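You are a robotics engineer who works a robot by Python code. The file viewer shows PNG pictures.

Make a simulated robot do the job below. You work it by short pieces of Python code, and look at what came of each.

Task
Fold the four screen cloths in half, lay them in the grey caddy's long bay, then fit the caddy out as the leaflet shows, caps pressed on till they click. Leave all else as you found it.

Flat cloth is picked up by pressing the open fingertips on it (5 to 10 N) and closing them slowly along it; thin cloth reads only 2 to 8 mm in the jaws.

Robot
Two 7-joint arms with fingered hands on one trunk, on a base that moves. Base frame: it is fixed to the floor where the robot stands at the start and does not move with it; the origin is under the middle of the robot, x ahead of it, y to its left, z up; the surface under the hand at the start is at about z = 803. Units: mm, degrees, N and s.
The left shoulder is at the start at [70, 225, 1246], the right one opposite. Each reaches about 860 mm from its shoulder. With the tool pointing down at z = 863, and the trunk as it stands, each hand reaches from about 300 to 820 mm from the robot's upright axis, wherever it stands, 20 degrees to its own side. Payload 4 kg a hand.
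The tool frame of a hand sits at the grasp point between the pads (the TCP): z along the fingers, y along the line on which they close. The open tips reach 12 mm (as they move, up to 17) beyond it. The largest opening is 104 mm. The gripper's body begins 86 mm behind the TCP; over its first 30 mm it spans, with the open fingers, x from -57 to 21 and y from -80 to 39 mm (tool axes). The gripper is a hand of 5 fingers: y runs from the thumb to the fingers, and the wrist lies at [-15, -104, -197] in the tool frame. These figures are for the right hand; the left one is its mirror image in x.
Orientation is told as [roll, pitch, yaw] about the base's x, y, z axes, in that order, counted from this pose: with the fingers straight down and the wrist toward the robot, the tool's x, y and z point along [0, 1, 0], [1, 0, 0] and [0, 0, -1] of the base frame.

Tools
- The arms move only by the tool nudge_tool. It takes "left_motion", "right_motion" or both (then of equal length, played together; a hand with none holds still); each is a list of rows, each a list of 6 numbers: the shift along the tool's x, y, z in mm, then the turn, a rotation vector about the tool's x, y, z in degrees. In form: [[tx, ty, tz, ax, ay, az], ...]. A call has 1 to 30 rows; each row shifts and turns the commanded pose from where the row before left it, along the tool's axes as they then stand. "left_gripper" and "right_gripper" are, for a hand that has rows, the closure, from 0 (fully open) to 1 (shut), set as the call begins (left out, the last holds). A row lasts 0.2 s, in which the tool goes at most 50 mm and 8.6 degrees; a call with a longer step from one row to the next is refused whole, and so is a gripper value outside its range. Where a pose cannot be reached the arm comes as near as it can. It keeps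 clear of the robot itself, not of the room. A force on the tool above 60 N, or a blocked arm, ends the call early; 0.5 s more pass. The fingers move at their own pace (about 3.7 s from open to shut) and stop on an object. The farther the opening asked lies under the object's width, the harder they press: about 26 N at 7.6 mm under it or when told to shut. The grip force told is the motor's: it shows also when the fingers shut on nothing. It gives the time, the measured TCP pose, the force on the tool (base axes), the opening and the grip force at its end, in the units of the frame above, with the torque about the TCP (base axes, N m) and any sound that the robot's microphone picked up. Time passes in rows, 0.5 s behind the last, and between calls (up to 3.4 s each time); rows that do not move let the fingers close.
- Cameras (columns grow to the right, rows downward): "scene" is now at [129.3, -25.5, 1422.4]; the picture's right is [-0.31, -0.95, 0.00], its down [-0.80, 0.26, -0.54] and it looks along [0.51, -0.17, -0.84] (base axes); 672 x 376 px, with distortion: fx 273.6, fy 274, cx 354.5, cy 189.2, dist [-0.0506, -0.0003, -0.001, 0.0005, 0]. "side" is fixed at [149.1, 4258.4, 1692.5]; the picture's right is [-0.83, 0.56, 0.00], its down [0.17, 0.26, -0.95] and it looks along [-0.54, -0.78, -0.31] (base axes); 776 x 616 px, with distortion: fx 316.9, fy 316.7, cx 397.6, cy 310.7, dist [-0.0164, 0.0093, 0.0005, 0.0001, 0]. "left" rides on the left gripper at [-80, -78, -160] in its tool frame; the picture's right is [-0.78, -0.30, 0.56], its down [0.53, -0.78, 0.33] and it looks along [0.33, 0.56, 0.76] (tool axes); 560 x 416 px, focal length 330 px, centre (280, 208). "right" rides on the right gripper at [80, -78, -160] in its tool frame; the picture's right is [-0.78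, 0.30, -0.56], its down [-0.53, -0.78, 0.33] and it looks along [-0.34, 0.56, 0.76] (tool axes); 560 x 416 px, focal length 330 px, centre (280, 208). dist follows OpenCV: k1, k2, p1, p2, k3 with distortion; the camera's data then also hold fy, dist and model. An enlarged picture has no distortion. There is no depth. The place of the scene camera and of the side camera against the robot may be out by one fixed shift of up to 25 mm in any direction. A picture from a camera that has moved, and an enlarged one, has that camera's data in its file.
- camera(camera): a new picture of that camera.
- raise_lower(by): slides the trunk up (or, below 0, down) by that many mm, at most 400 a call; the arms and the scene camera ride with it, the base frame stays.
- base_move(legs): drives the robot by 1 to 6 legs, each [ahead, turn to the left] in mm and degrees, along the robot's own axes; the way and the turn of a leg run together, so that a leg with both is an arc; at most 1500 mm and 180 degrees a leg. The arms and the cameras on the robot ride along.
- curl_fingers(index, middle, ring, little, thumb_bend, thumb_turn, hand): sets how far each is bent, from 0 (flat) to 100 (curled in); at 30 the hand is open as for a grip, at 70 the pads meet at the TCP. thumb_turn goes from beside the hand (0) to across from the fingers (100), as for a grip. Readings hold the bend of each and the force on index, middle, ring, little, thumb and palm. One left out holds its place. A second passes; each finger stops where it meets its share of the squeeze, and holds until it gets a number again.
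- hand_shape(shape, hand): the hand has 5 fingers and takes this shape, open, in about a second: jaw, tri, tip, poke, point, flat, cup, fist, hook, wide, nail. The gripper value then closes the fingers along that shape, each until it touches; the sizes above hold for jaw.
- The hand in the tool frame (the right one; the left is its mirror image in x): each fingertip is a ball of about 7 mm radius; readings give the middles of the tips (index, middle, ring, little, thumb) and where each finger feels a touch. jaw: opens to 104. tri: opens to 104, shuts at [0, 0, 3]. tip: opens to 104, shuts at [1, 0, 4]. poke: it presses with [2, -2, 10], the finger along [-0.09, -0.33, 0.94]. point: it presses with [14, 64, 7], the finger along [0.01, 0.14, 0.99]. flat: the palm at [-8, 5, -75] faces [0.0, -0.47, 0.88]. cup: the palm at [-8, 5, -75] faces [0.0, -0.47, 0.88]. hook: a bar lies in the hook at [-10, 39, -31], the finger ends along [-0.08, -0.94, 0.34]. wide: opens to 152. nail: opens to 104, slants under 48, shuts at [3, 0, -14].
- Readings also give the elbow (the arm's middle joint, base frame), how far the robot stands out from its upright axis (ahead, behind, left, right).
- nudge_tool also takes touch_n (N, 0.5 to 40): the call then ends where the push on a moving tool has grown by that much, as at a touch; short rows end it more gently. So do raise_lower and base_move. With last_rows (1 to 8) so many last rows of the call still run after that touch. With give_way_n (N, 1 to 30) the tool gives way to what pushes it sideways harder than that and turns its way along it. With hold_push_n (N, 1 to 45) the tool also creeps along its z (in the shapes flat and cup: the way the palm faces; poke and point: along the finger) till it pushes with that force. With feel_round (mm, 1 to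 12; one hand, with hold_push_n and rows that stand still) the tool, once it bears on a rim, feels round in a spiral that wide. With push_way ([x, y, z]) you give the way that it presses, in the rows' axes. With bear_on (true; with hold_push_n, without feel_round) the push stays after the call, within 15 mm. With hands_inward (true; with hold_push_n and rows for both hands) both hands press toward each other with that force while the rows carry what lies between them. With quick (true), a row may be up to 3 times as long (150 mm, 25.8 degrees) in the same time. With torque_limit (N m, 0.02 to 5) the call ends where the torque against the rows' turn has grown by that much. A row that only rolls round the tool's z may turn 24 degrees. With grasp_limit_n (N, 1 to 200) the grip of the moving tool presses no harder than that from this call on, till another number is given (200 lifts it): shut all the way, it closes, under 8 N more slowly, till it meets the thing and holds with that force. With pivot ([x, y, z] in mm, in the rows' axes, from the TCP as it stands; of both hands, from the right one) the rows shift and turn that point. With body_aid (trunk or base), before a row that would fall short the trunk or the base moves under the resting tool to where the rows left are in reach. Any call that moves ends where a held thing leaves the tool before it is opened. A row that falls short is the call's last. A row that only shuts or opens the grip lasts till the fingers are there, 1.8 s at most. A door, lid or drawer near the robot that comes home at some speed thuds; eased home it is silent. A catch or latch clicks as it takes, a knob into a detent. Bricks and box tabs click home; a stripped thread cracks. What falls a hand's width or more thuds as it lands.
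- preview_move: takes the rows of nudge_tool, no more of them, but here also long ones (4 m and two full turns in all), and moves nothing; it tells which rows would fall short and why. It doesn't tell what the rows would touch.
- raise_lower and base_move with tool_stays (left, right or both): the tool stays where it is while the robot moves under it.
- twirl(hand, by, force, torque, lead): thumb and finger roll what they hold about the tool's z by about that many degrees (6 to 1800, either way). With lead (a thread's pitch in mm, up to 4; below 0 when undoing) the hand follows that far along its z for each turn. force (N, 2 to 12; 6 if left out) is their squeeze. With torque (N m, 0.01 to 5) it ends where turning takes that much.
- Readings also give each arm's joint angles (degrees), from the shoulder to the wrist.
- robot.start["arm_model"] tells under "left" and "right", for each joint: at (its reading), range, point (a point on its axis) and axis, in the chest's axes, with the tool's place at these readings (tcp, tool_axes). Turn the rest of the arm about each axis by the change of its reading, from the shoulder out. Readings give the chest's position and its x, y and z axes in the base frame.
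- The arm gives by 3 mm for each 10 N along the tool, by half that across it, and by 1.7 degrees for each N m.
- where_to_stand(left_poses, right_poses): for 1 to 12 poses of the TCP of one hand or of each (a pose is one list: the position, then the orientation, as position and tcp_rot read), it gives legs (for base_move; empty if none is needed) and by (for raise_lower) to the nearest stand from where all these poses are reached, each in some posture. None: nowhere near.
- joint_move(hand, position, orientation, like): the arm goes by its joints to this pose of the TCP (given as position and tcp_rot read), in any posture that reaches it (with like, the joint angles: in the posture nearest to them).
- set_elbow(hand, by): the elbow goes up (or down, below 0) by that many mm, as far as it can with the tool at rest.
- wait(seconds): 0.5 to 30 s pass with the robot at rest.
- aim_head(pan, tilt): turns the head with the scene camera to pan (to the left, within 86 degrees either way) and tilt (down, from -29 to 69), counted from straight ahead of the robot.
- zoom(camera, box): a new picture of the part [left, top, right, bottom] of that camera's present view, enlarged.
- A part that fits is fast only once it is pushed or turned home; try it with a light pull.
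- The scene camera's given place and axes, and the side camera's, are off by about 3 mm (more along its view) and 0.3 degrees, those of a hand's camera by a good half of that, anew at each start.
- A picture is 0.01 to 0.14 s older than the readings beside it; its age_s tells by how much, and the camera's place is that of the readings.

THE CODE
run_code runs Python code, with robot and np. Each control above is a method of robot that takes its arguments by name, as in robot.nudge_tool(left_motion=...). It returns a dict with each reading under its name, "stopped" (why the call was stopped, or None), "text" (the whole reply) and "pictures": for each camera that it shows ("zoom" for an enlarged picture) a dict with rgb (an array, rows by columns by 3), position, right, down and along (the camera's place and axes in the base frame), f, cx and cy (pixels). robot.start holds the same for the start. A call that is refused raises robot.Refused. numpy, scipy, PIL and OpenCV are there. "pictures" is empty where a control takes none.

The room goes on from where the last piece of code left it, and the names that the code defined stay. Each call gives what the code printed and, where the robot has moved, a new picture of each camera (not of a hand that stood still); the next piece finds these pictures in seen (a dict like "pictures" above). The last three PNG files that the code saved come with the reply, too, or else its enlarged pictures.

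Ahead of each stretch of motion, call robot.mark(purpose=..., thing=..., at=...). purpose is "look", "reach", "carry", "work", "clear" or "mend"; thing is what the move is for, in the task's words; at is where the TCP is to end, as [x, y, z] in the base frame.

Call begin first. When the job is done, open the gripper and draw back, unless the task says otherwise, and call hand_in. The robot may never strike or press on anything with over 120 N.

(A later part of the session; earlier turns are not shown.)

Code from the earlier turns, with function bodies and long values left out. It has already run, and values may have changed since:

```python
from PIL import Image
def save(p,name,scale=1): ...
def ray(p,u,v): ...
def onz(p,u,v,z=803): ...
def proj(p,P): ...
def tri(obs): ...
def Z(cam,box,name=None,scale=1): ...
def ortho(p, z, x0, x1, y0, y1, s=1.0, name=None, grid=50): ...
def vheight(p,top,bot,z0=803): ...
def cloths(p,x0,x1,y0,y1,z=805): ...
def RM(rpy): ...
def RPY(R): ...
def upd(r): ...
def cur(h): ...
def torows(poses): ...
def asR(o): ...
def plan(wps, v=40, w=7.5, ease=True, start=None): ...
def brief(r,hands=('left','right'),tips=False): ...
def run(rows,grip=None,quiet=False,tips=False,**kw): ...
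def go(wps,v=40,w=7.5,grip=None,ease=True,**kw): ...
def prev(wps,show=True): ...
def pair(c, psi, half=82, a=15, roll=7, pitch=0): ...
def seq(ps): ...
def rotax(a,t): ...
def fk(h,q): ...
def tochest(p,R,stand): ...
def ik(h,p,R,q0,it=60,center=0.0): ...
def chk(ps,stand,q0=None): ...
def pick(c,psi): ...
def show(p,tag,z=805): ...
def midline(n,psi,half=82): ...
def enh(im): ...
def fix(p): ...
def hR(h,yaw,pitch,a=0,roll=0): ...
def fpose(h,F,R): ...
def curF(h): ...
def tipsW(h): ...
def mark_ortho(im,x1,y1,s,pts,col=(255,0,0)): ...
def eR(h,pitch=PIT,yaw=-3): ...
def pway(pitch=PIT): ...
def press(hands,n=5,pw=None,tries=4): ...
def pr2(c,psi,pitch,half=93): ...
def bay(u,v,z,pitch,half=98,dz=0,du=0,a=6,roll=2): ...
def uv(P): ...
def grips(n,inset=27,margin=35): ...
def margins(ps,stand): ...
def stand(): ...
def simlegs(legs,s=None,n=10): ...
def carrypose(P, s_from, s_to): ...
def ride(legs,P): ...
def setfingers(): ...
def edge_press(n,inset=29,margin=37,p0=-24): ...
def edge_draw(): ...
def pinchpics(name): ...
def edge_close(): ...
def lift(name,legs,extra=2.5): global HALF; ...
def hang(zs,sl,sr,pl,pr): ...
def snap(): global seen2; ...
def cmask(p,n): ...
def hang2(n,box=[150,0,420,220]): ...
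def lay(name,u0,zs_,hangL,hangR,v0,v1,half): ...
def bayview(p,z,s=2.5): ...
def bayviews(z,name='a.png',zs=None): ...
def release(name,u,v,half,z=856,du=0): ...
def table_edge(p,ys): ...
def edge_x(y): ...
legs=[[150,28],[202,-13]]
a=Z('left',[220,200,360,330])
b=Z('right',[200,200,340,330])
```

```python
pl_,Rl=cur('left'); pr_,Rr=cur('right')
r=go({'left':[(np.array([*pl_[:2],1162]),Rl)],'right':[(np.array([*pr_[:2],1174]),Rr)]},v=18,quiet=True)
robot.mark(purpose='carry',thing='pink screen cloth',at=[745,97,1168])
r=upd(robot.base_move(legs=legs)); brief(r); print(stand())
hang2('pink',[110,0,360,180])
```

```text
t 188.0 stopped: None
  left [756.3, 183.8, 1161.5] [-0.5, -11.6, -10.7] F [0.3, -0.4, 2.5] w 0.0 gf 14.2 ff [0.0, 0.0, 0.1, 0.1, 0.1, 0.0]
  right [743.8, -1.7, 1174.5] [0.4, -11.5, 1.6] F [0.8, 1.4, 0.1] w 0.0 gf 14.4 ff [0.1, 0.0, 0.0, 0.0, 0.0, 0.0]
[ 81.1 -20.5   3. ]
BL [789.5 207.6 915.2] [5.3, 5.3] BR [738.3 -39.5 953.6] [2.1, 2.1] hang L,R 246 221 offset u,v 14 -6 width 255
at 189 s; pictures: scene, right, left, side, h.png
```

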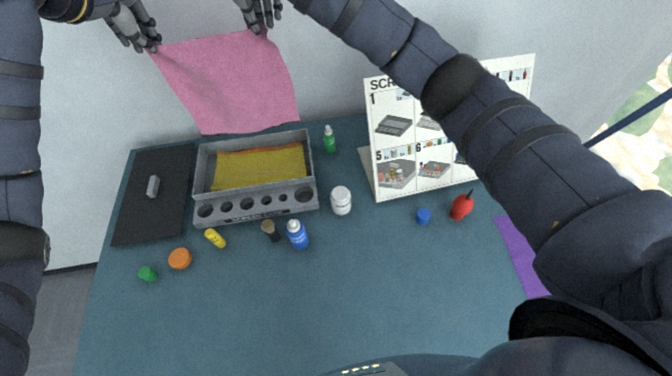

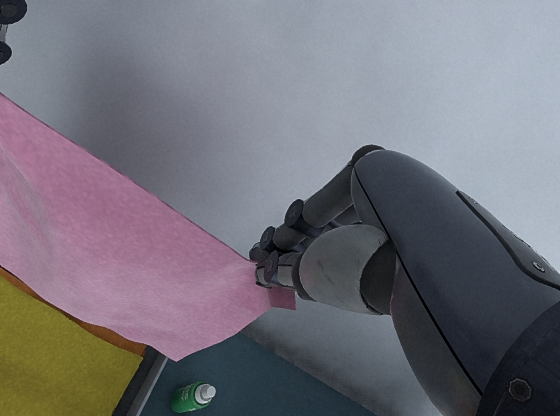

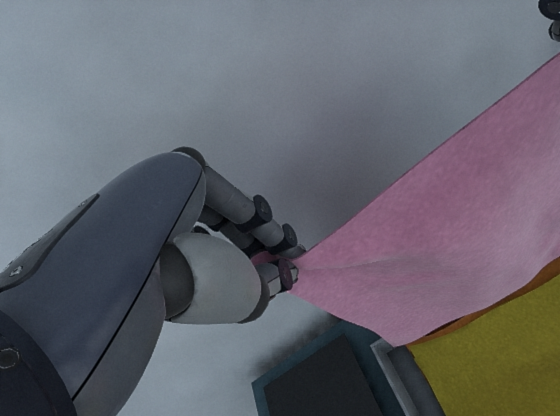

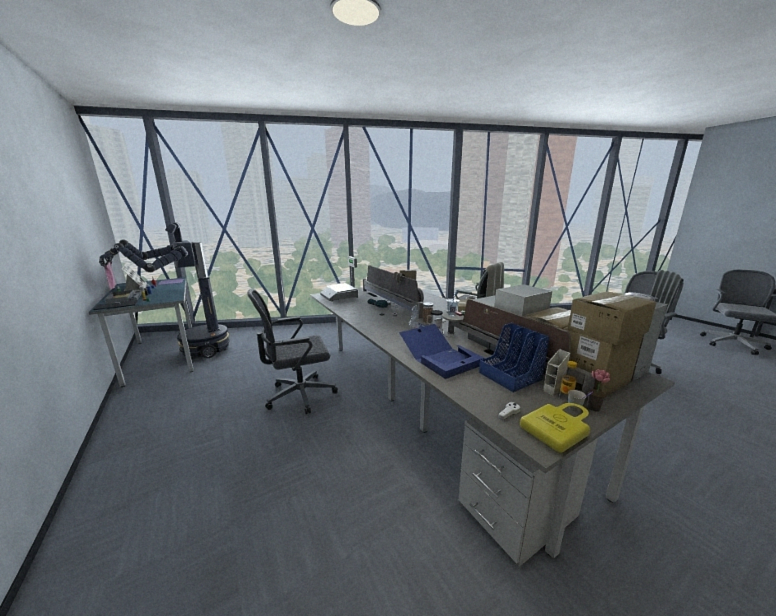

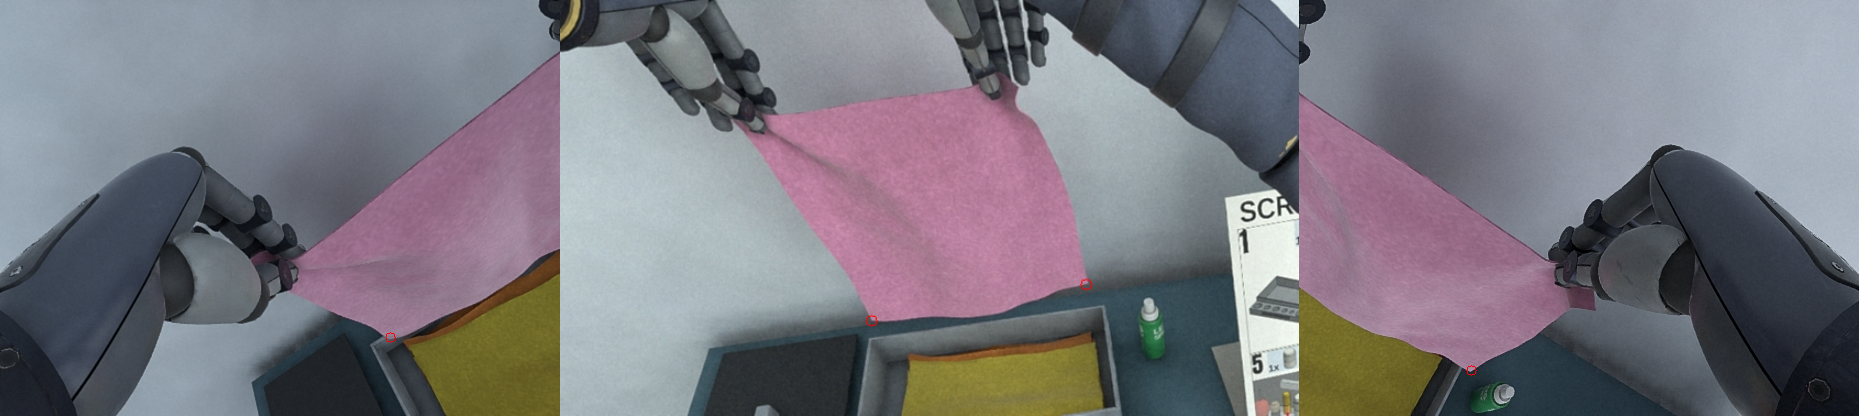

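```python
hang2('pink',[110,0,360,180]); hang2('pink',[110,0,360,180])
print('stack far-left corner (yellow)',tri([(seen2['left'],412,348),(fix(Z('scene',[0,0,672,376])),215,154)]))
```

```text
BL [765.8 201.1 932.8] [1.1, 1.1] BR [748.7 -43.  935.9] [0.9, 0.9] hang L,R 229 239 offset u,v 8 -11 width 245
BL [766.9 201.9 931.8] [0.8, 0.8] BR [748.7 -43.  935.9] [0.9, 0.9] hang L,R 230 239 offset u,v 9 -11 width 246
stack far-left corner (yellow) (array([751.7, 209.9, 926.6]), [26.7, 26.7])
at 190 s; pictures: h.png
```

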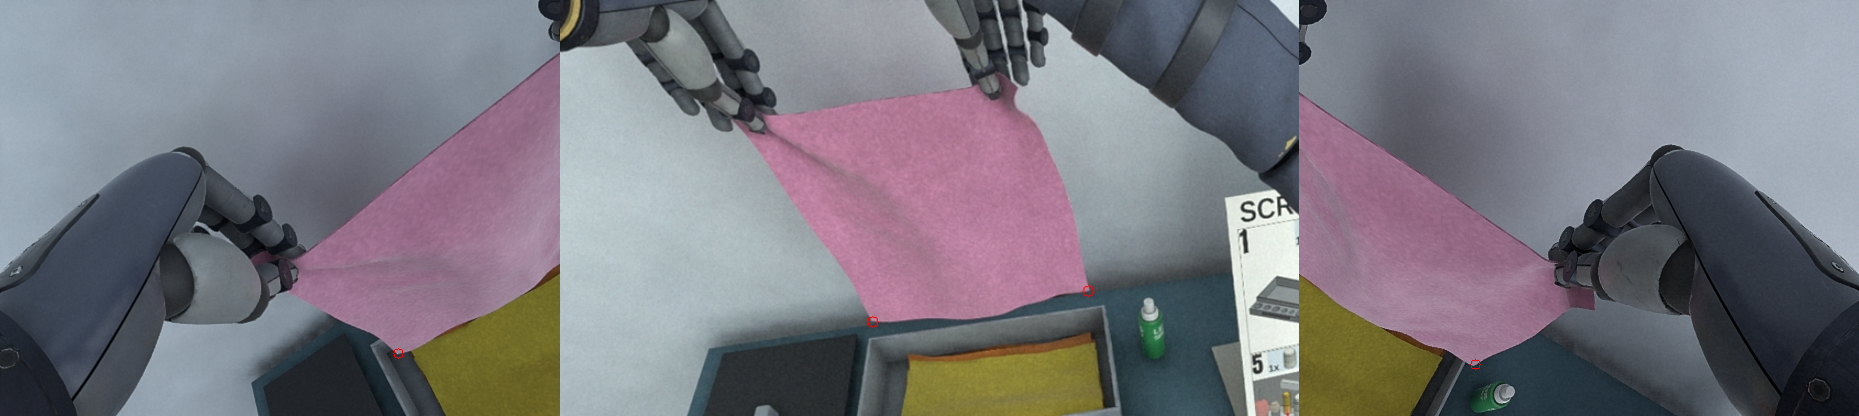

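```python
r=lay('pink',60,817,231,239,4,3,93.2)
zs=Z('scene',[160,100,350,240],'b.png',2)
seen.update(snap()); bayviews(821,zs=zs)
```

```text
reach ok
t 197.1 stopped: None
  left [762.9, 191.6, 857.6] [-2.6, 6.1, -10.1] F [-1.4, -0.6, 0.9] w 0.0 gf 14.4 ff [0.0, 0.0, 0.0, 0.0, 0.0, 0.1]
  right [756.0, 5.7, 857.9] [2.8, 6.2, 2.1] F [1.0, 0.1, -0.1] w 0.0 gf 13.7 ff [0.0, 0.0, 0.0, 0.0, 0.0, 0.0]
  > left joints allow a turn about the tool's z of: [50.0, -80.0]
  > right joints allow a turn about the tool's z of: [40.0, -70.0]
at 197 s; pictures: scene, right, left, side, b.png, a.png
```

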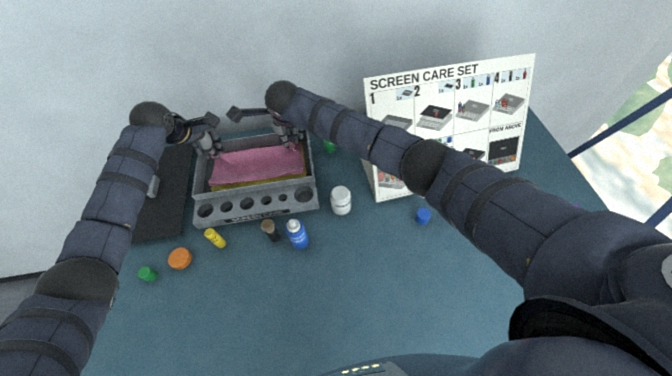

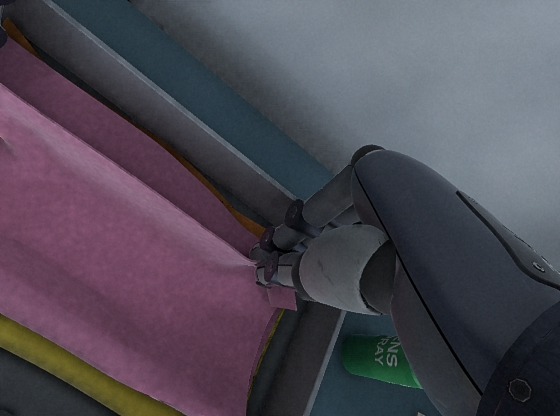

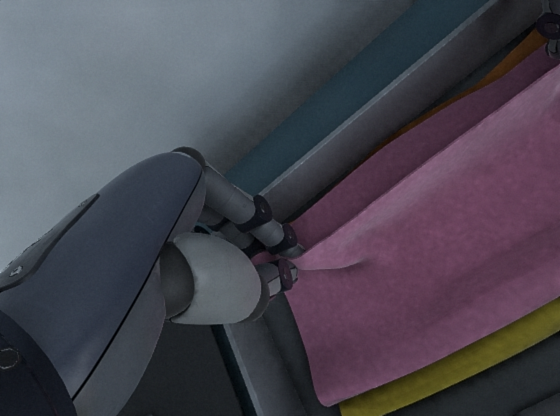

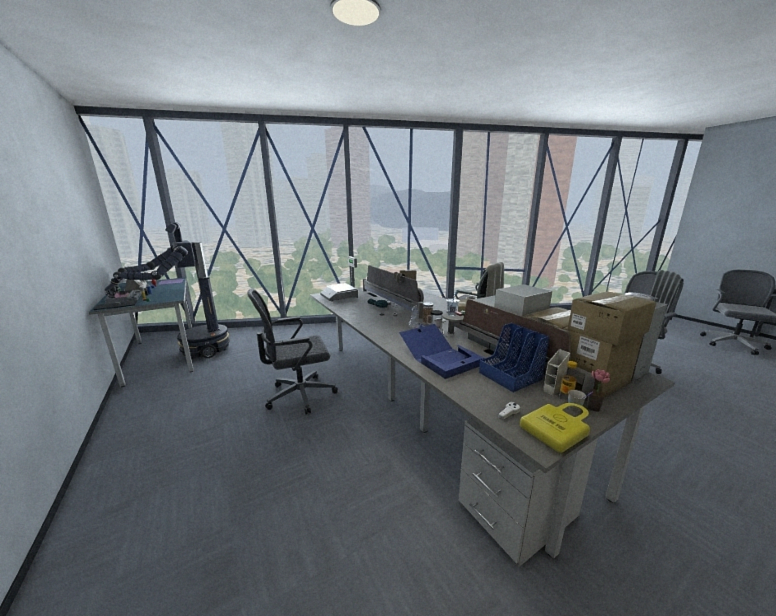

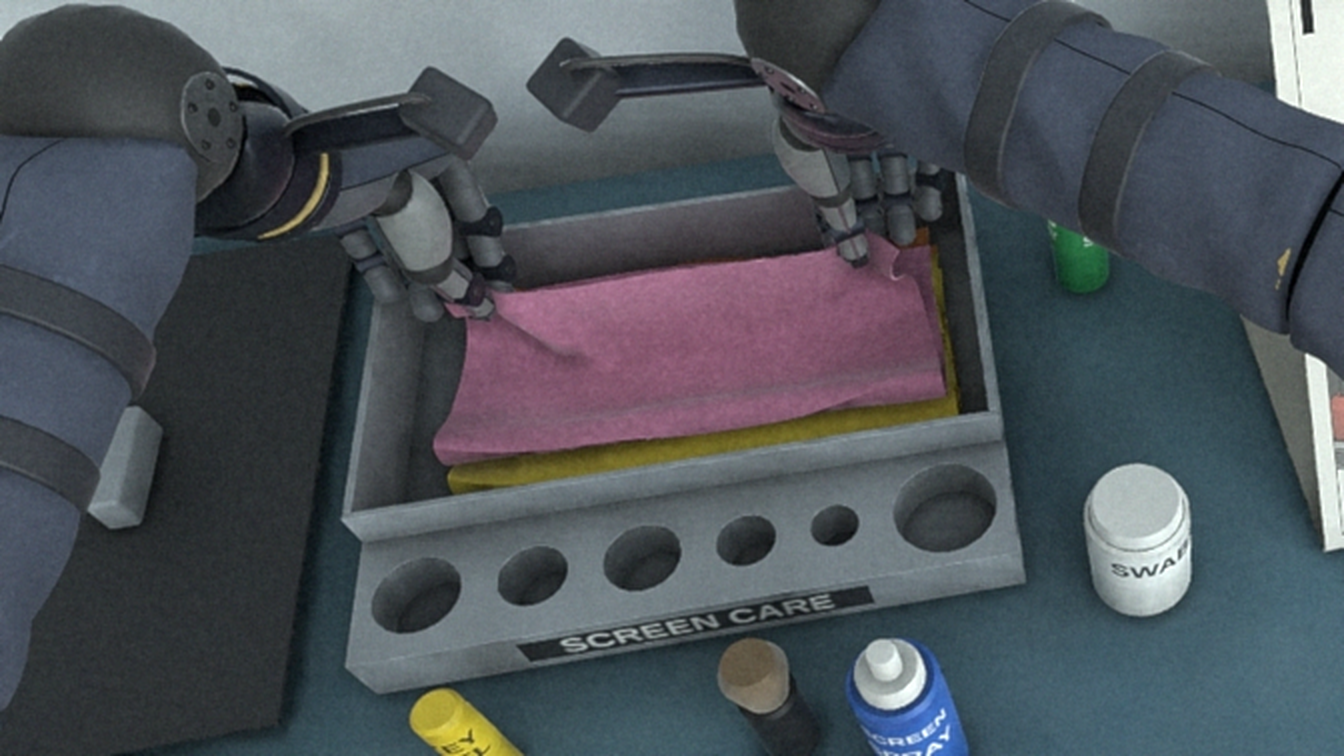

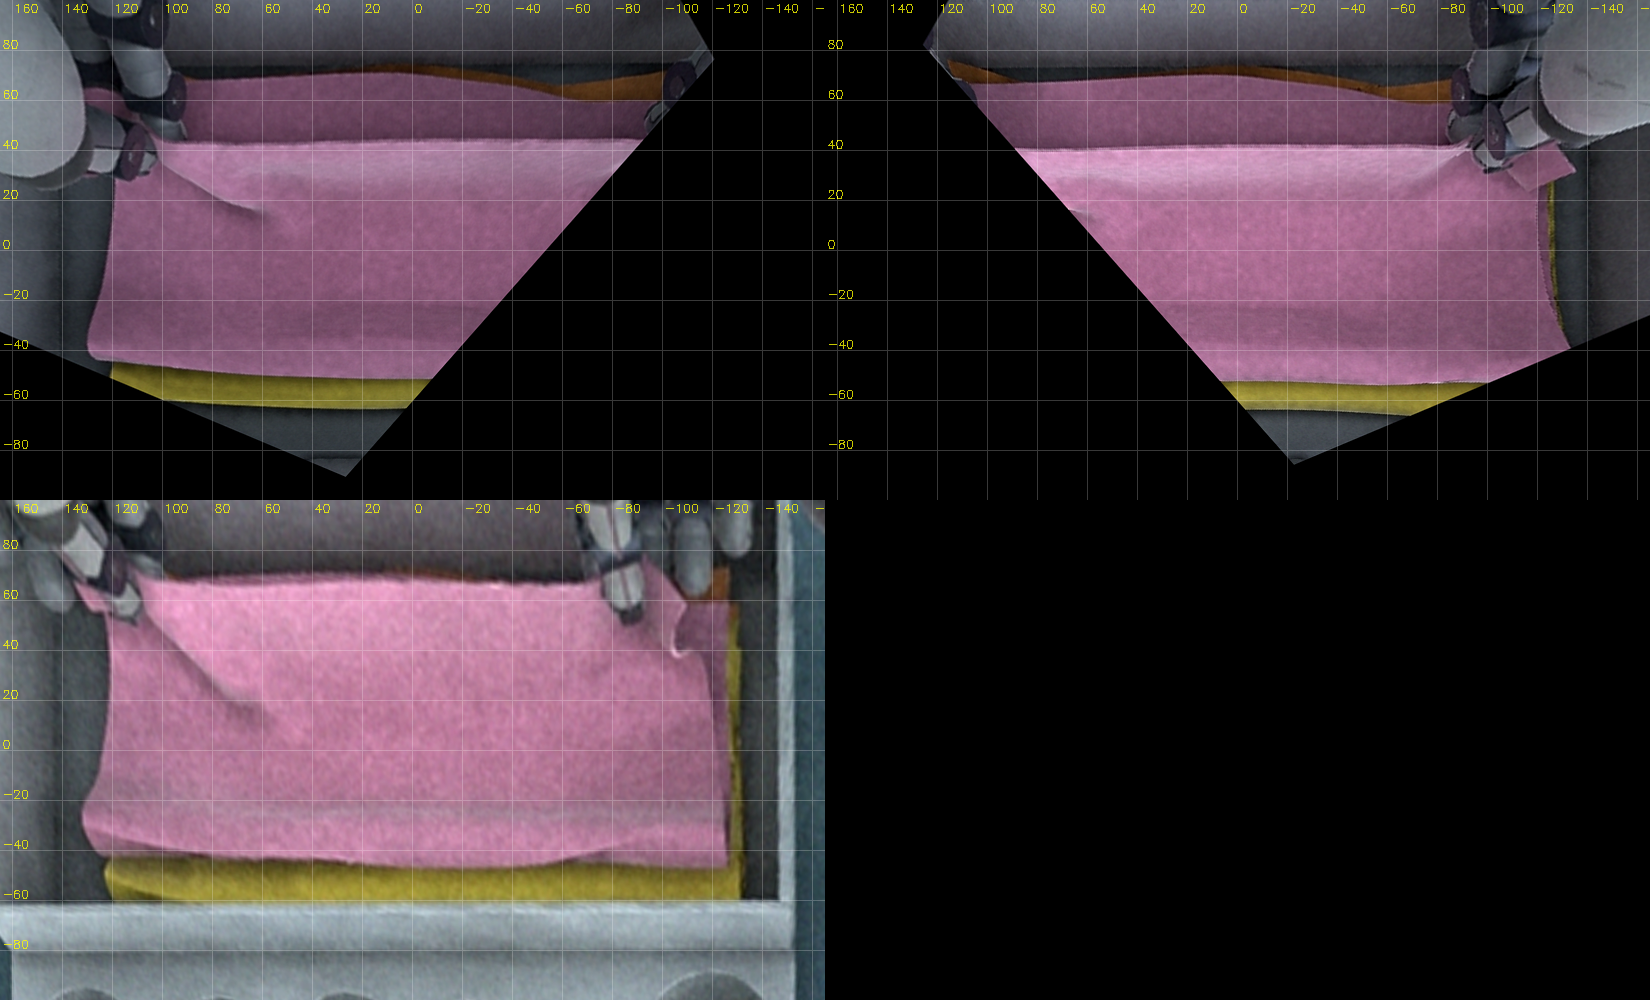

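```python
r=release('pink',39,1,93,856,du=-6)
zs=Z('scene',[160,100,350,240],'b.png',2)
seen.update(snap()); bayviews(823,zs=zs)
```

```text
t 201.2 stopped: None
  left [771.1, 189.8, 935.7] [-1.6, -5.0, -9.8] F [0.9, -1.1, 0.9] w 28.8 gf 0.0 ff [0.1, 0.0, 0.0, 0.0, 0.0, 0.1]
  right [763.6, 3.8, 935.3] [1.4, -4.7, 2.0] F [0.8, -0.6, -1.5] w 29.2 gf 0.0 ff [0.0, 0.1, 0.1, 0.1, 0.0, 0.0]
  > left joints allow a turn about the tool's z of: [70.0, -110.0]
  > right joints allow a turn about the tool's z of: [60.0, -90.0]
at 201 s; pictures: scene, right, left, side, b.png, a.png
```

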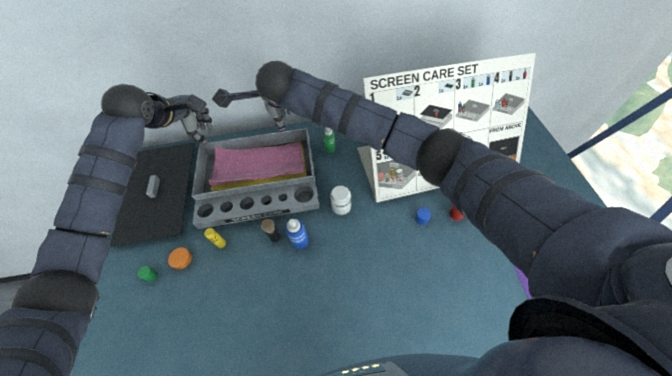

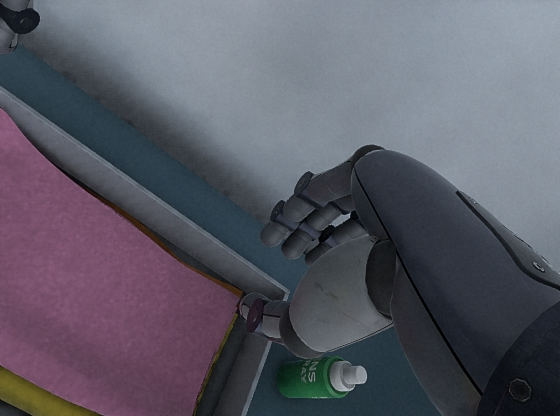

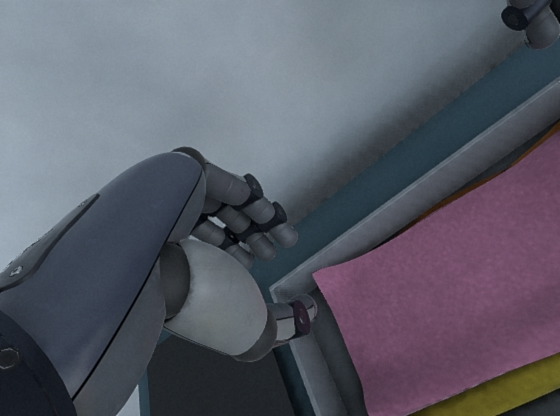

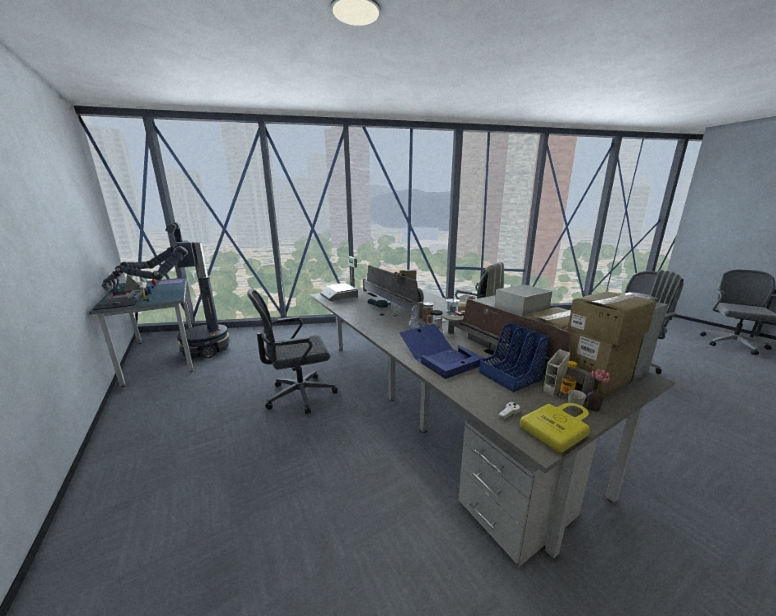

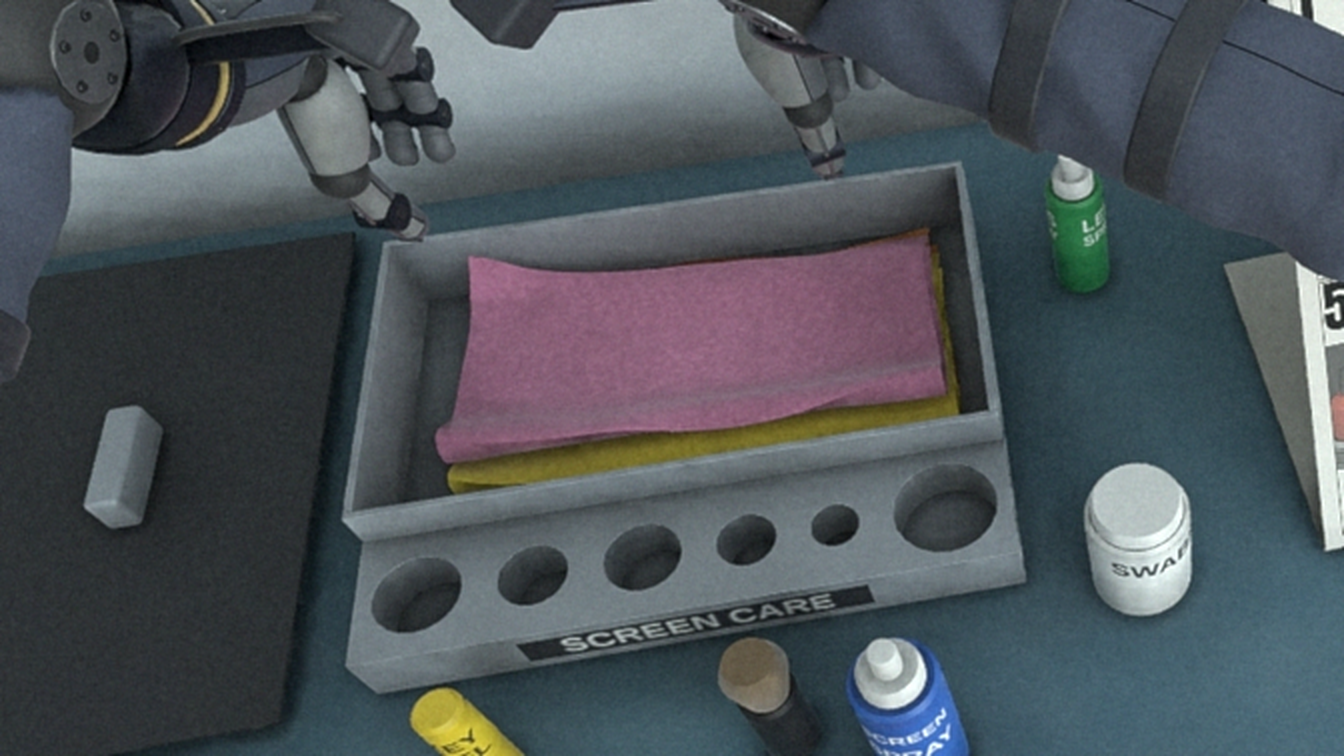

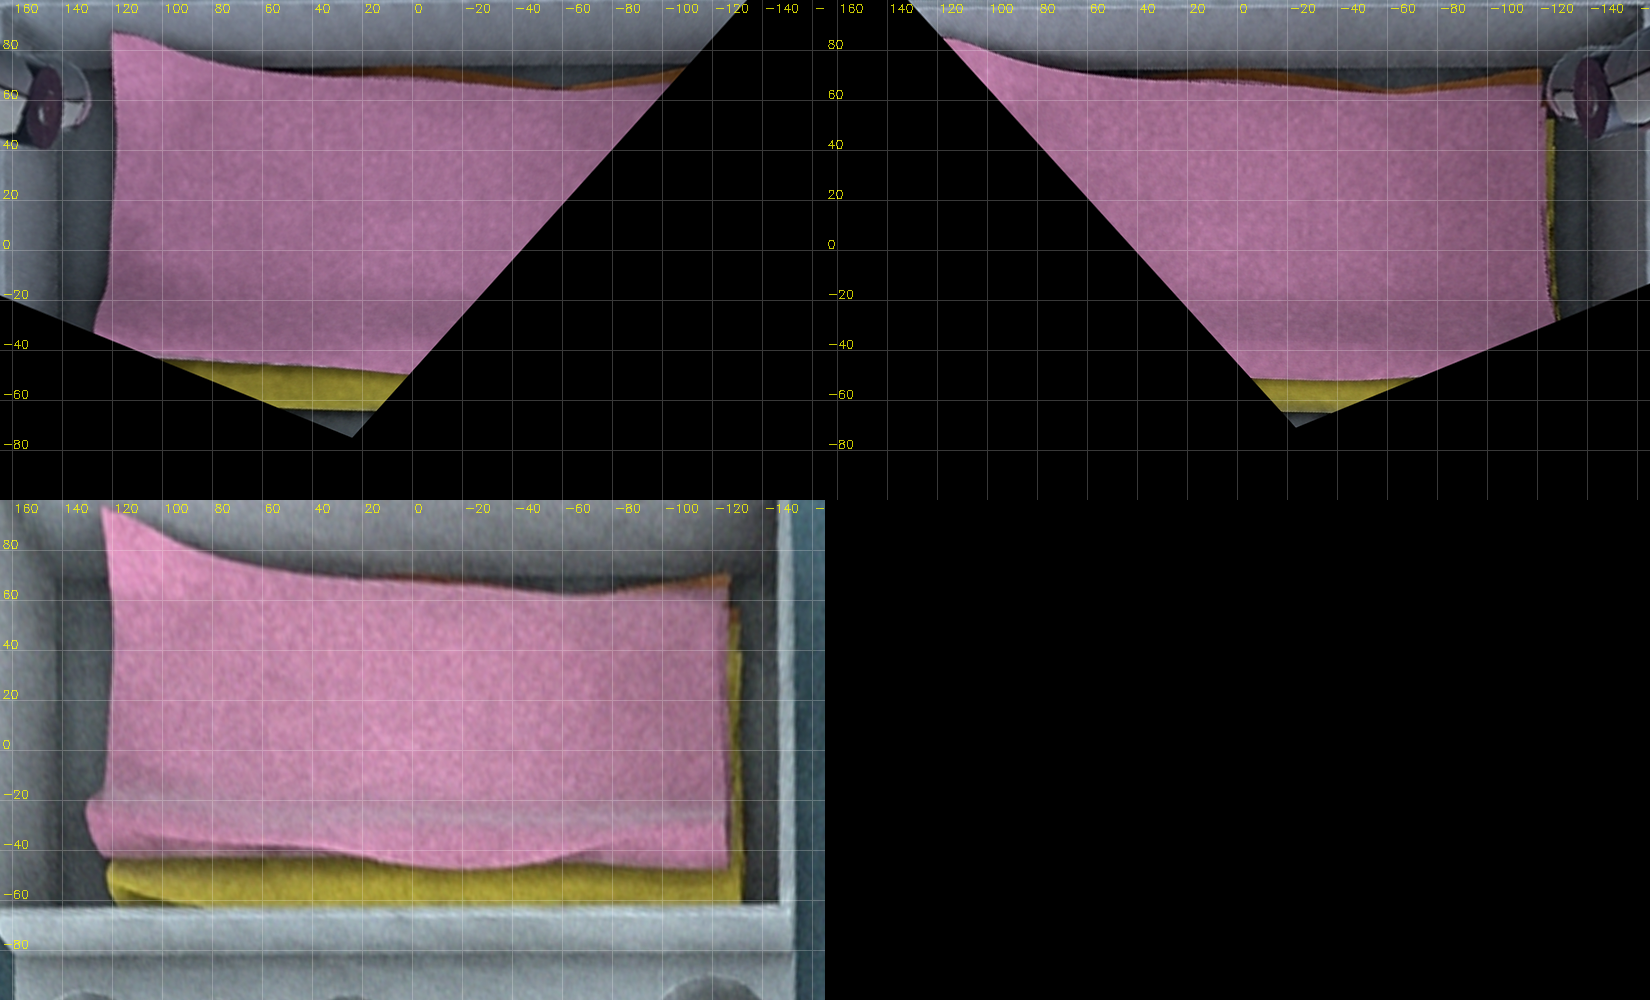

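```python
legs=[[-275,84],[-262,-98]]; s1=simlegs(legs)[-1]
P=carrypose(pr2([210,-555,965],-3,-22,97),stand(),s1); ride(legs,P)
robot.mark(purpose='reach',thing='purple screen cloth',at=[196,-555,808])
W=seq([P]); t=prev(W,False)['text']; print(t[:200])
if 'every row' in t:
    r=go(W,v=40,quiet=True)
    r=upd(robot.base_move(legs=legs)); brief(r,tips=True); print(stand())
    setfingers()
```

```text
[ -6. -47.  31.] {'l': array([440., 196., 965.]), 'r': array([562.,  45., 965.])}
[ -71. -112.   59.] {'l': array([209., 312., 965.]), 'r': array([387., 236., 965.])}
[ -98. -200.   87.] {'l': array([-50., 306., 965.]), 'r': array([143., 322., 965.])}
[-127. -282.   54.] {'l': array([186., 117., 965.]), 'r': array([358.,  27., 965.])}
[-195. -336.   22.] {'l': array([ 284., -168.,  965.]), 'r': array([ 380., -337.,  965.])}
[-282. -344.  -11.] {'l': array([ 211., -462.,  965.]), 'r': array([ 201., -655.,  965.])}
every row is in reach
left fingertips at the last pose, as now bent (base frame): [[611.0, -19.0, 970.0], [610.0, -3.0, 969.0], [608.0, 13.0, 972.0], [604.0, 29.0, 985.0], [569.0, -17.0, 954.0]]
right
t 215.4 stopped: stopped in leg 2: the robot was blocked (the scanner: something stands in an arm's way); the commanded pose is now the measured one
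  left [266.2, -337.3, 965.3] [-0.6, -21.5, 4.6] F [0.5, -0.9, 1.2] w 28.8 gf 0.0 ff [0.0, 0.1, 0.0, 0.1, 0.1, 0.1]
    tips [[-5.4, 22.0, 3.5], [11.6, 21.8, 4.6], [26.1, 22.3, 1.0], [42.9, 23.7, -11.4], [-0.1, -22.6, 3.0]] q [27.0, 5.4, -55.1, 114.9, -22.9, -92.0, 52.4] elb [-25.0, -93.0, 955.0]
  right [304.6, -528.5, 964.4] [0.5, -22.1, 17.5] F [1.9, -1.4, 0.3] w 29.2 gf 0.1 ff [0.0, 0.1, 0.0, 0.0, 0.0, 0.0]
    tips [[6.2, 21.6, 3.5], [-11.2, 21.6, 4.4], [-28.1, 21.4, 1.1], [-43.2, 24.2, -11.9], [-0.1, -22.6, 2.6]] q [32.6, 62.0, -50.9, 124.2, 17.5, -48.6, 56.0] elb [-41.0, -844.0, 1109.0]
  > stops so far: 1
  > stopped in leg 2: the robot was blocked (the scanner: something stands in an arm's way); the commanded pose is now the measured one
[-240.9 -345.4    3.3]
t 218.0 stopped: None
  left [266.2, -337.3, 965.3] [-0.6, -21.5, 4.6] F [0.4, -1.1, 1.3] w 67.3 gf 0.0 ff [0.0, 0.0, 0.0, 0.1, 0.0, 0.1]
    tips [[-5.8, 7.9, 3.8], [11.2, 8.7, 3.5], [26.8, 8.7, 0.9], [43.1, 11.5, -12.7], [6.4, -72.3, -4.4]] q [27.0, 5.4, -55.1, 114.9, -22.9, -92.0, 52.4] elb [-25.0, -93.0, 955.0]
  right [304.6, -528.6, 964.4] [0.5, -22.1, 17.5] F [1.7, -1.4, 0.3] w 64.8 gf 0.1 ff [0.0, 0.0, 0.1, 0.0, 0.0, 0.0]
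    tips [[5.6, 8.0, 4.4], [-11.5, 8.2, 4.2], [-27.0, 8.3, 1.1], [-42.7, 11.6, -12.3], [-8.2, -71.2, -4.0]] q [32.6, 62.0, -50.9, 124.2, 17.5, -48.6, 56.0] elb [-41.0, -844.0, 1109.0]
  > stops so far: 1
at 218 s; pictures: scene, right, left, side
```

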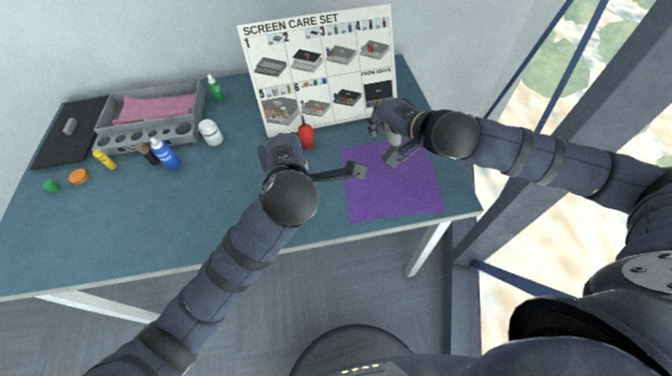

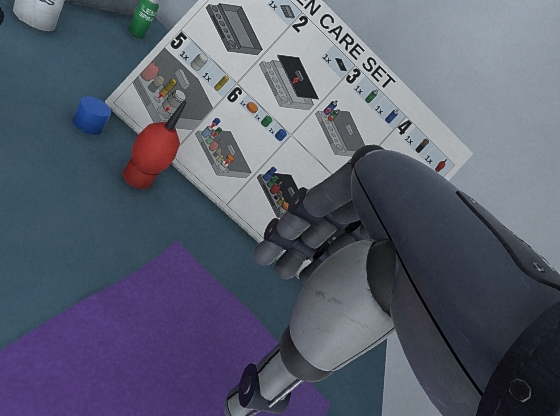

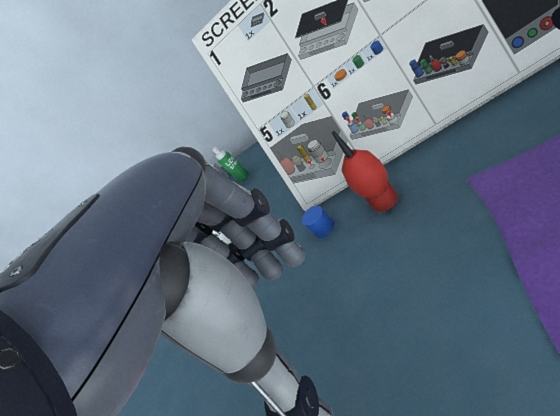

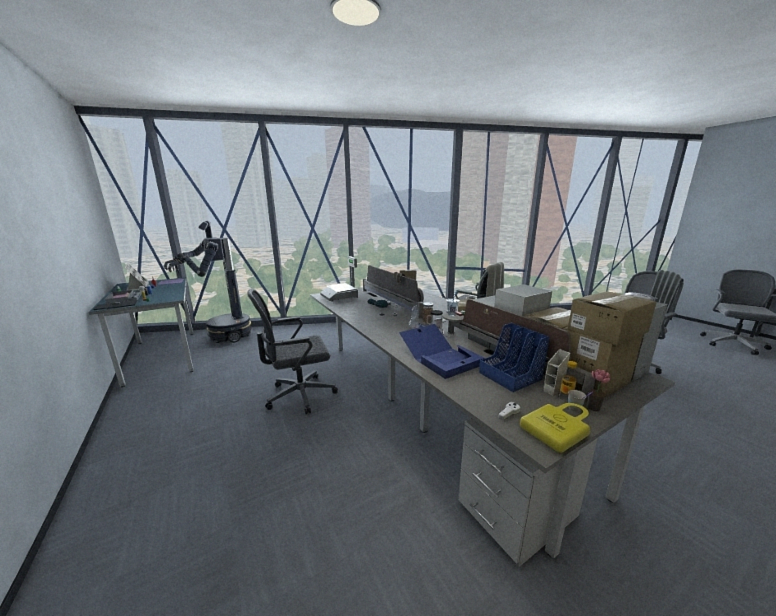

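```python
print(r['text'])
sc=robot.camera(camera='scene')['pictures']['scene']; save(sc,'b.png',2)
ortho(fix(sc),0,-400,900,-1700,-400,s=0.7,grid=100,name='a.png')
Z('side',[130,170,300,350],'c.png',2)
```

```text
time: 215.4
left_position: [266.2, -337.3, 965.3]
left_tcp_rot: [-0.6, -21.5, 4.6]
left_force: [0.5, -0.9, 1.2]
left_moment: [-0.18, 0.14, 0.18]
left_grip_width: 28.8
left_finger_force: 0.0
left_shape: jaw
left_bend: [59.0, 59.0, 58.0, 59.0, 59.0, 100.0]
left_finger forces: [0.0, 0.1, 0.0, 0.1, 0.1, 0.1]
left_fingertips: [[-5.4, 22.0, 3.5], [11.6, 21.8, 4.6], [26.1, 22.3, 1.0], [42.9, 23.7, -11.4], [-0.1, -22.6, 3.0]]
left_joint angles: [27.0, 5.4, -55.1, 114.9, -22.9, -92.0, 52.4]
left_elbow: [-25.0, -93.0, 955.0]
right_position: [304.6, -528.5, 964.4]
right_tcp_rot: [0.5, -22.1, 17.5]
right_force: [1.9, -1.4, 0.3]
right_moment: [0.03, 0.2, 0.17]
right_grip_width: 29.2
right_finger_force: 0.1
right_shape: jaw
right_bend: [59.0, 58.0, 59.0, 59.0, 59.0, 100.0]
right_finger forces: [0.0, 0.1, 0.0, 0.0, 0.0, 0.0]
right_fingertips: [[6.2, 21.6, 3.5], [-11.2, 21.6, 4.4], [-28.1, 21.4, 1.1], [-43.2, 24.2, -11.9], [-0.1, -22.6, 2.6]]
right_joint angles: [32.6, 62.0, -50.9, 124.2, 17.5, -48.6, 56.0]
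right_elbow: [-41.0, -844.0, 1109.0]
trunk travel left (down, up): [-739.0, 201.0]
robot x, y, heading: [-240.8, -346.4, 3.3]
stands out: [580.0, 270.0, 320.0, 590.0]
chest position: [-240.9, -345.4, 1244.1]
chest axes: [[0.9984, 0.0567, -0.0001], [-0.0567, 0.9984, 0.0001], [0.0001, -0.0001, 1.0]]
head pan, tilt: [-17.9, 57.2]
stops so far: 1
stopped in leg 2: the robot was blocked (the scanner: something stands in an arm's way); the commanded pose is now the measured one
at 218 s; pictures: b.png, a.png, c.png
```

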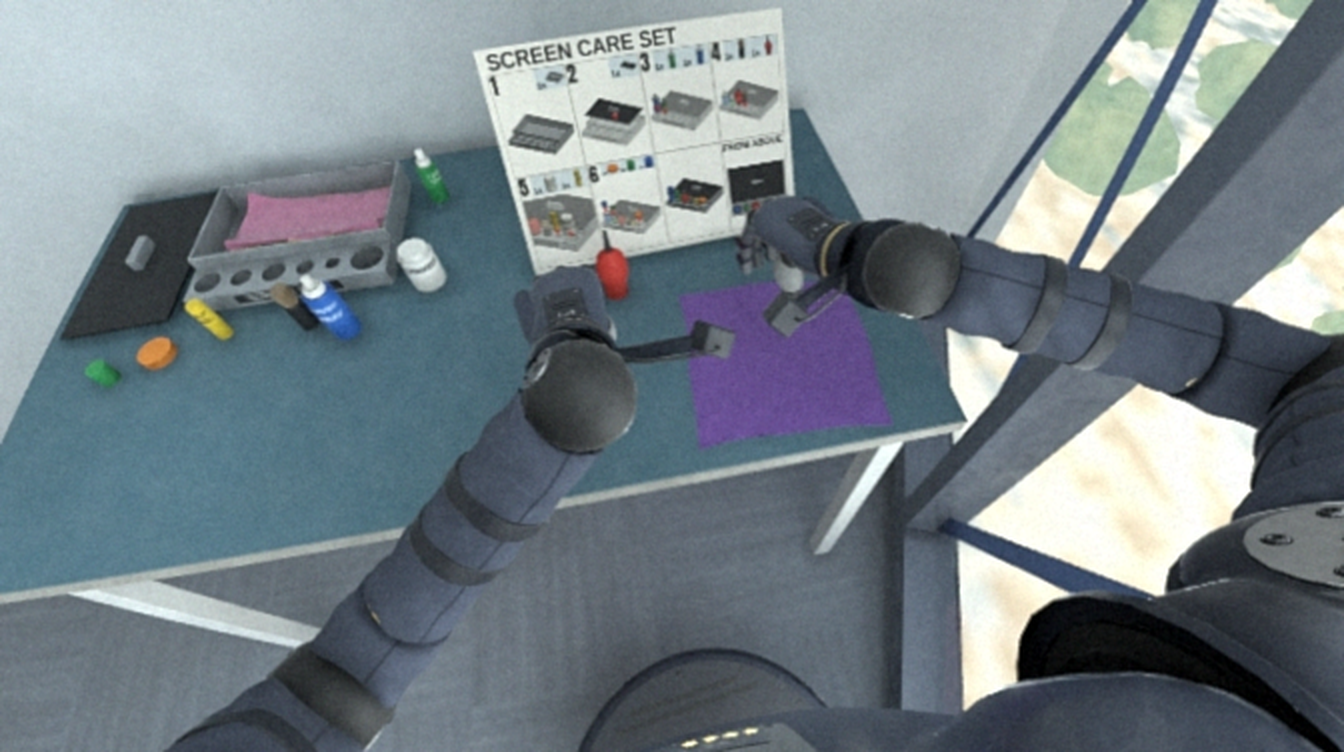

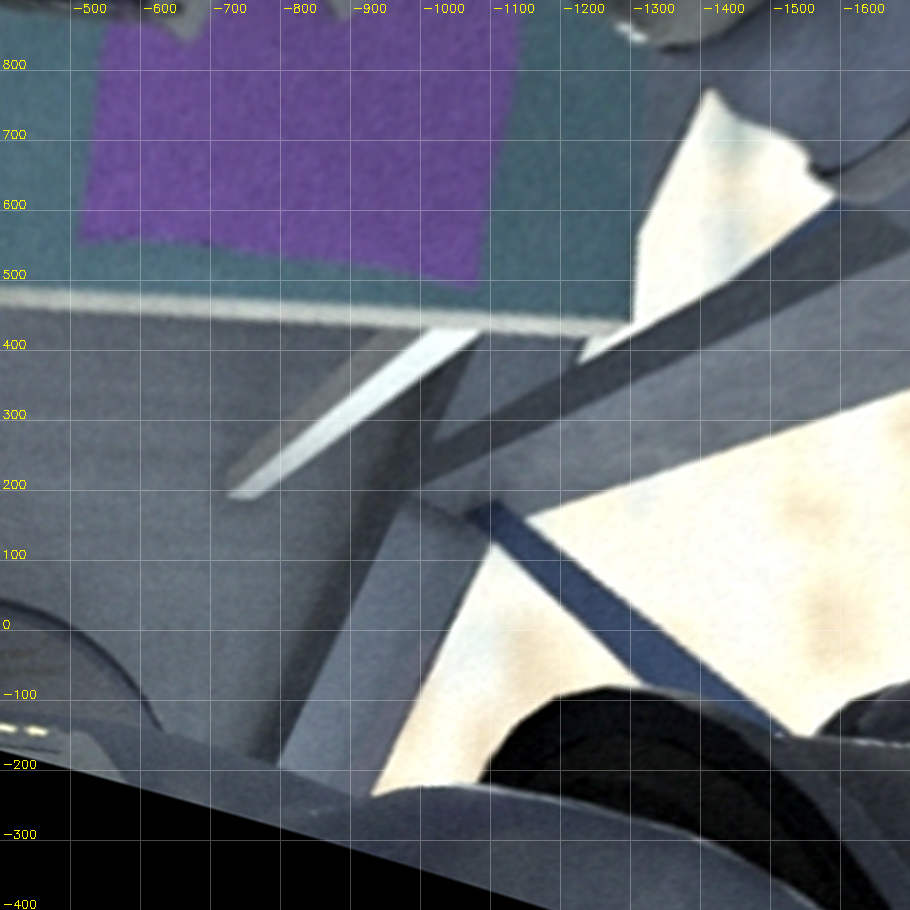

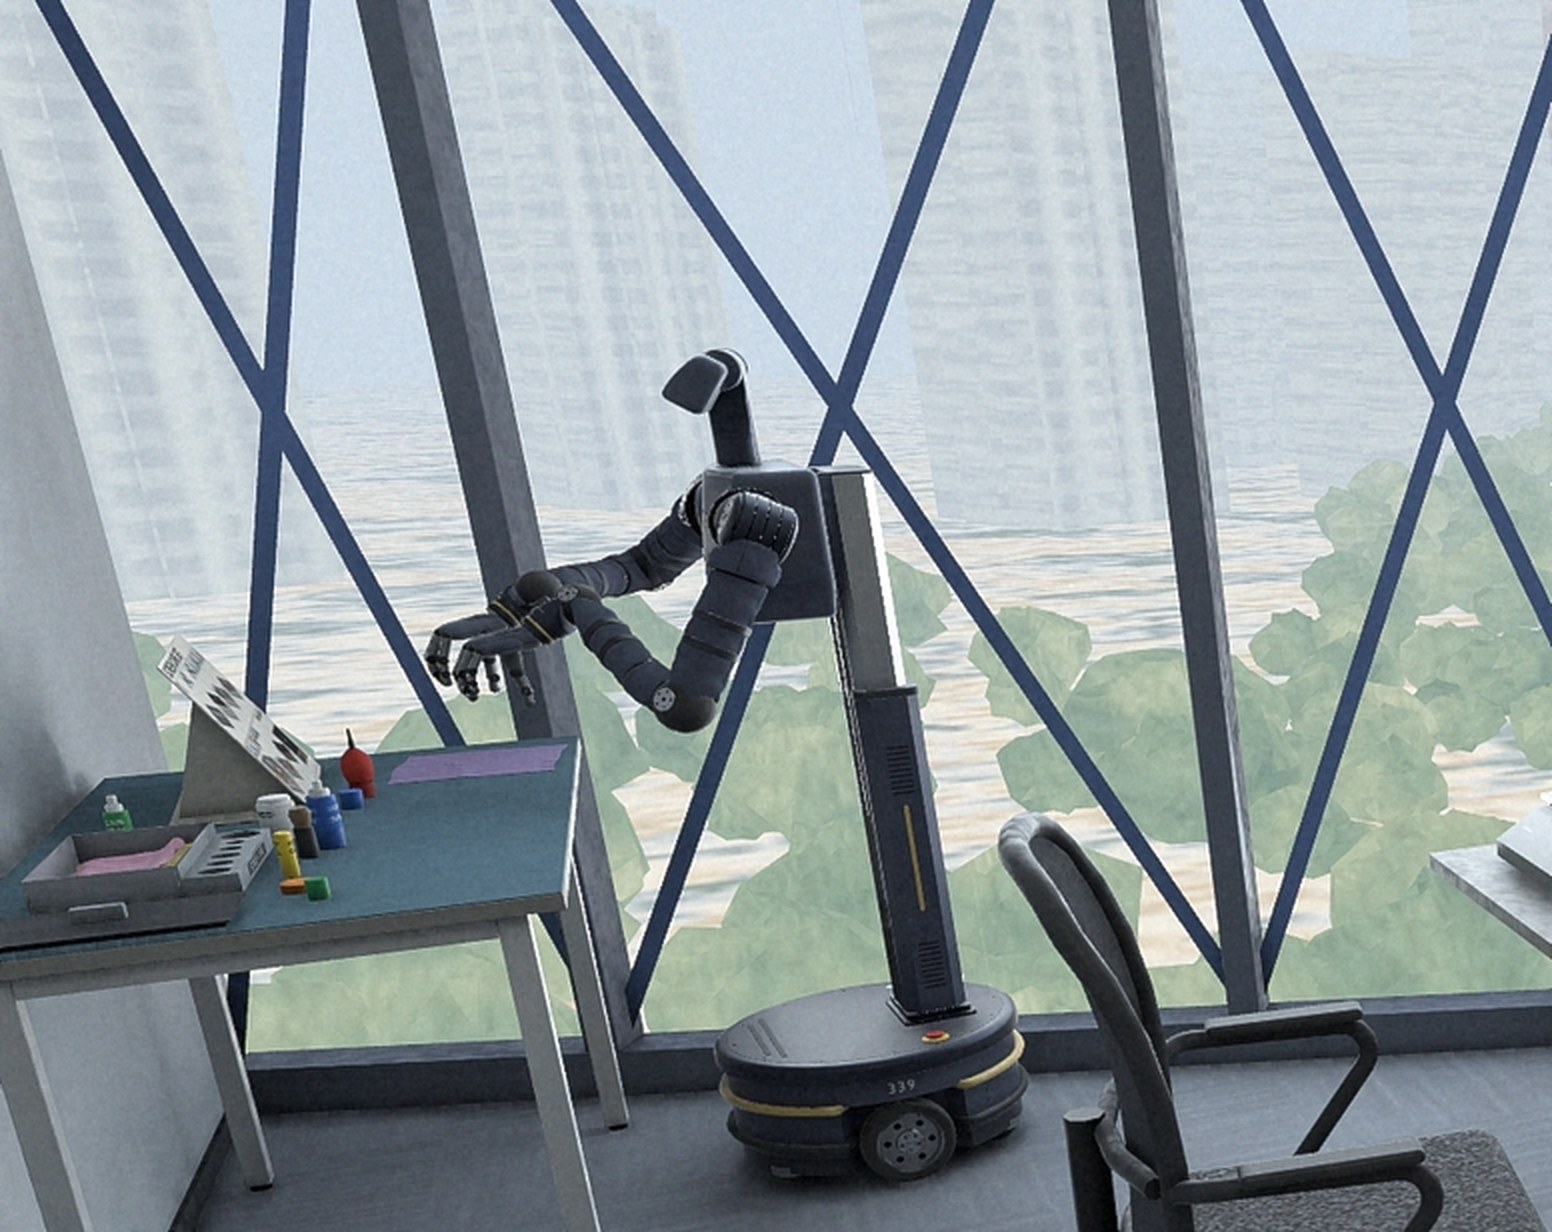

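```python
def dwall(p): return 0.908*(p[1]+848+0.46*p[0])
robot.mark(purpose='mend',thing='purple screen cloth',at=[196,-555,990])
r=upd(robot.set_elbow(hand='right',by=-120)); brief(r,['right'],tips=True); print('elbow to sill line',dwall(r['right_elbow']))
legs=[[90,60],[125,0],[-170,-87]]; s1=simlegs(legs)[-1]
print(s1,margins([pr2([330,-555,1060],-3,-14,94),pr2([240,-555,965],-3,-22,94),pr2([195,-555,808],-3,-22,96),pr2([132,-555,808],-3,-36,94)],(*s1,1245)))
ride(legs,{'left':cur('left'),'right':cur('right'),'elbow':(np.array(r['right_elbow']),np.eye(3))})
```

```text
t 219.5 stopped: None
  right [304.4, -528.7, 964.0] [0.6, -22.1, 17.6] F [0.7, -0.3, -0.3] w 68.8 gf 0.1 ff [0.1, 0.0, 0.0, 0.0, 0.0, 0.0]
    tips [[5.6, 8.0, 4.4], [-11.5, 8.2, 4.2], [-27.0, 8.3, 1.1], [-42.7, 11.6, -12.3], [-8.2, -74.3, -5.9]] q [9.0, 38.6, -15.5, 124.1, 24.2, -59.2, 22.2] elb [-87.0, -764.0, 990.0]
  > stops so far: 1
elbow to sill line 39.93384
[-257.9 -238.8  -23.8] l 15(j6) 20(j2) 23(j2) 20(j2) elb[ 108.  193. -327.] wr[ 254.  -81. -338.] | r 60(j4) 40(j4) 51(j4) 45(j4) elb[  82. -454. -238.] wr[ 346. -324. -338.]
[-212. -339.   23.] {'l': array([ 262., -158.,  965.]), 'r': array([ 363., -324.,  964.]), 'e': array([  76., -679.,  990.])}
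[-187. -322.   43.] {'l': array([197.,  10., 965.]), 'r': array([ 349., -112.,  964.]), 'e': array([ 200., -544.,  990.])}
[-169. -298.   63.] {'l': array([ 78., 145., 965.]), 'r': array([263.,  83., 964.]), 'e': array([ 271., -374.,  990.])}
[-150. -261.   63.] {'l': array([ 97., 182., 965.]), 'r': array([281., 120., 964.]), 'e': array([ 290., -337.,  990.])}
[-131. -224.   63.] {'l': array([116., 220., 965.]), 'r': array([300., 157., 964.]), 'e': array([ 308., -300.,  990.])}
[-112. -186.   63.] {'l': array([134., 257., 965.]), 'r': array([319., 194., 964.]), 'e': array([ 327., -262.,  990.])}
[-150. -229.   34.] {'l': array([281.,  39., 965.]), 'r': array([ 412., -105.,  964.]), 'e': array([ 198., -509.,  990.])}
[-203. -248.    5.] {'l': array([ 304., -222.,  965.]), 'r': array([ 348., -412.,  964.]), 'e': array([ -35., -661.,  990.])}
[-259. -239.  -24.] {'l': array([ 197., -462.,  965.]), 'r': array([ 144., -650.,  964.]), 'e': array([-312., -682.,  990.])}
at 220 s; pictures: scene, right, side
```

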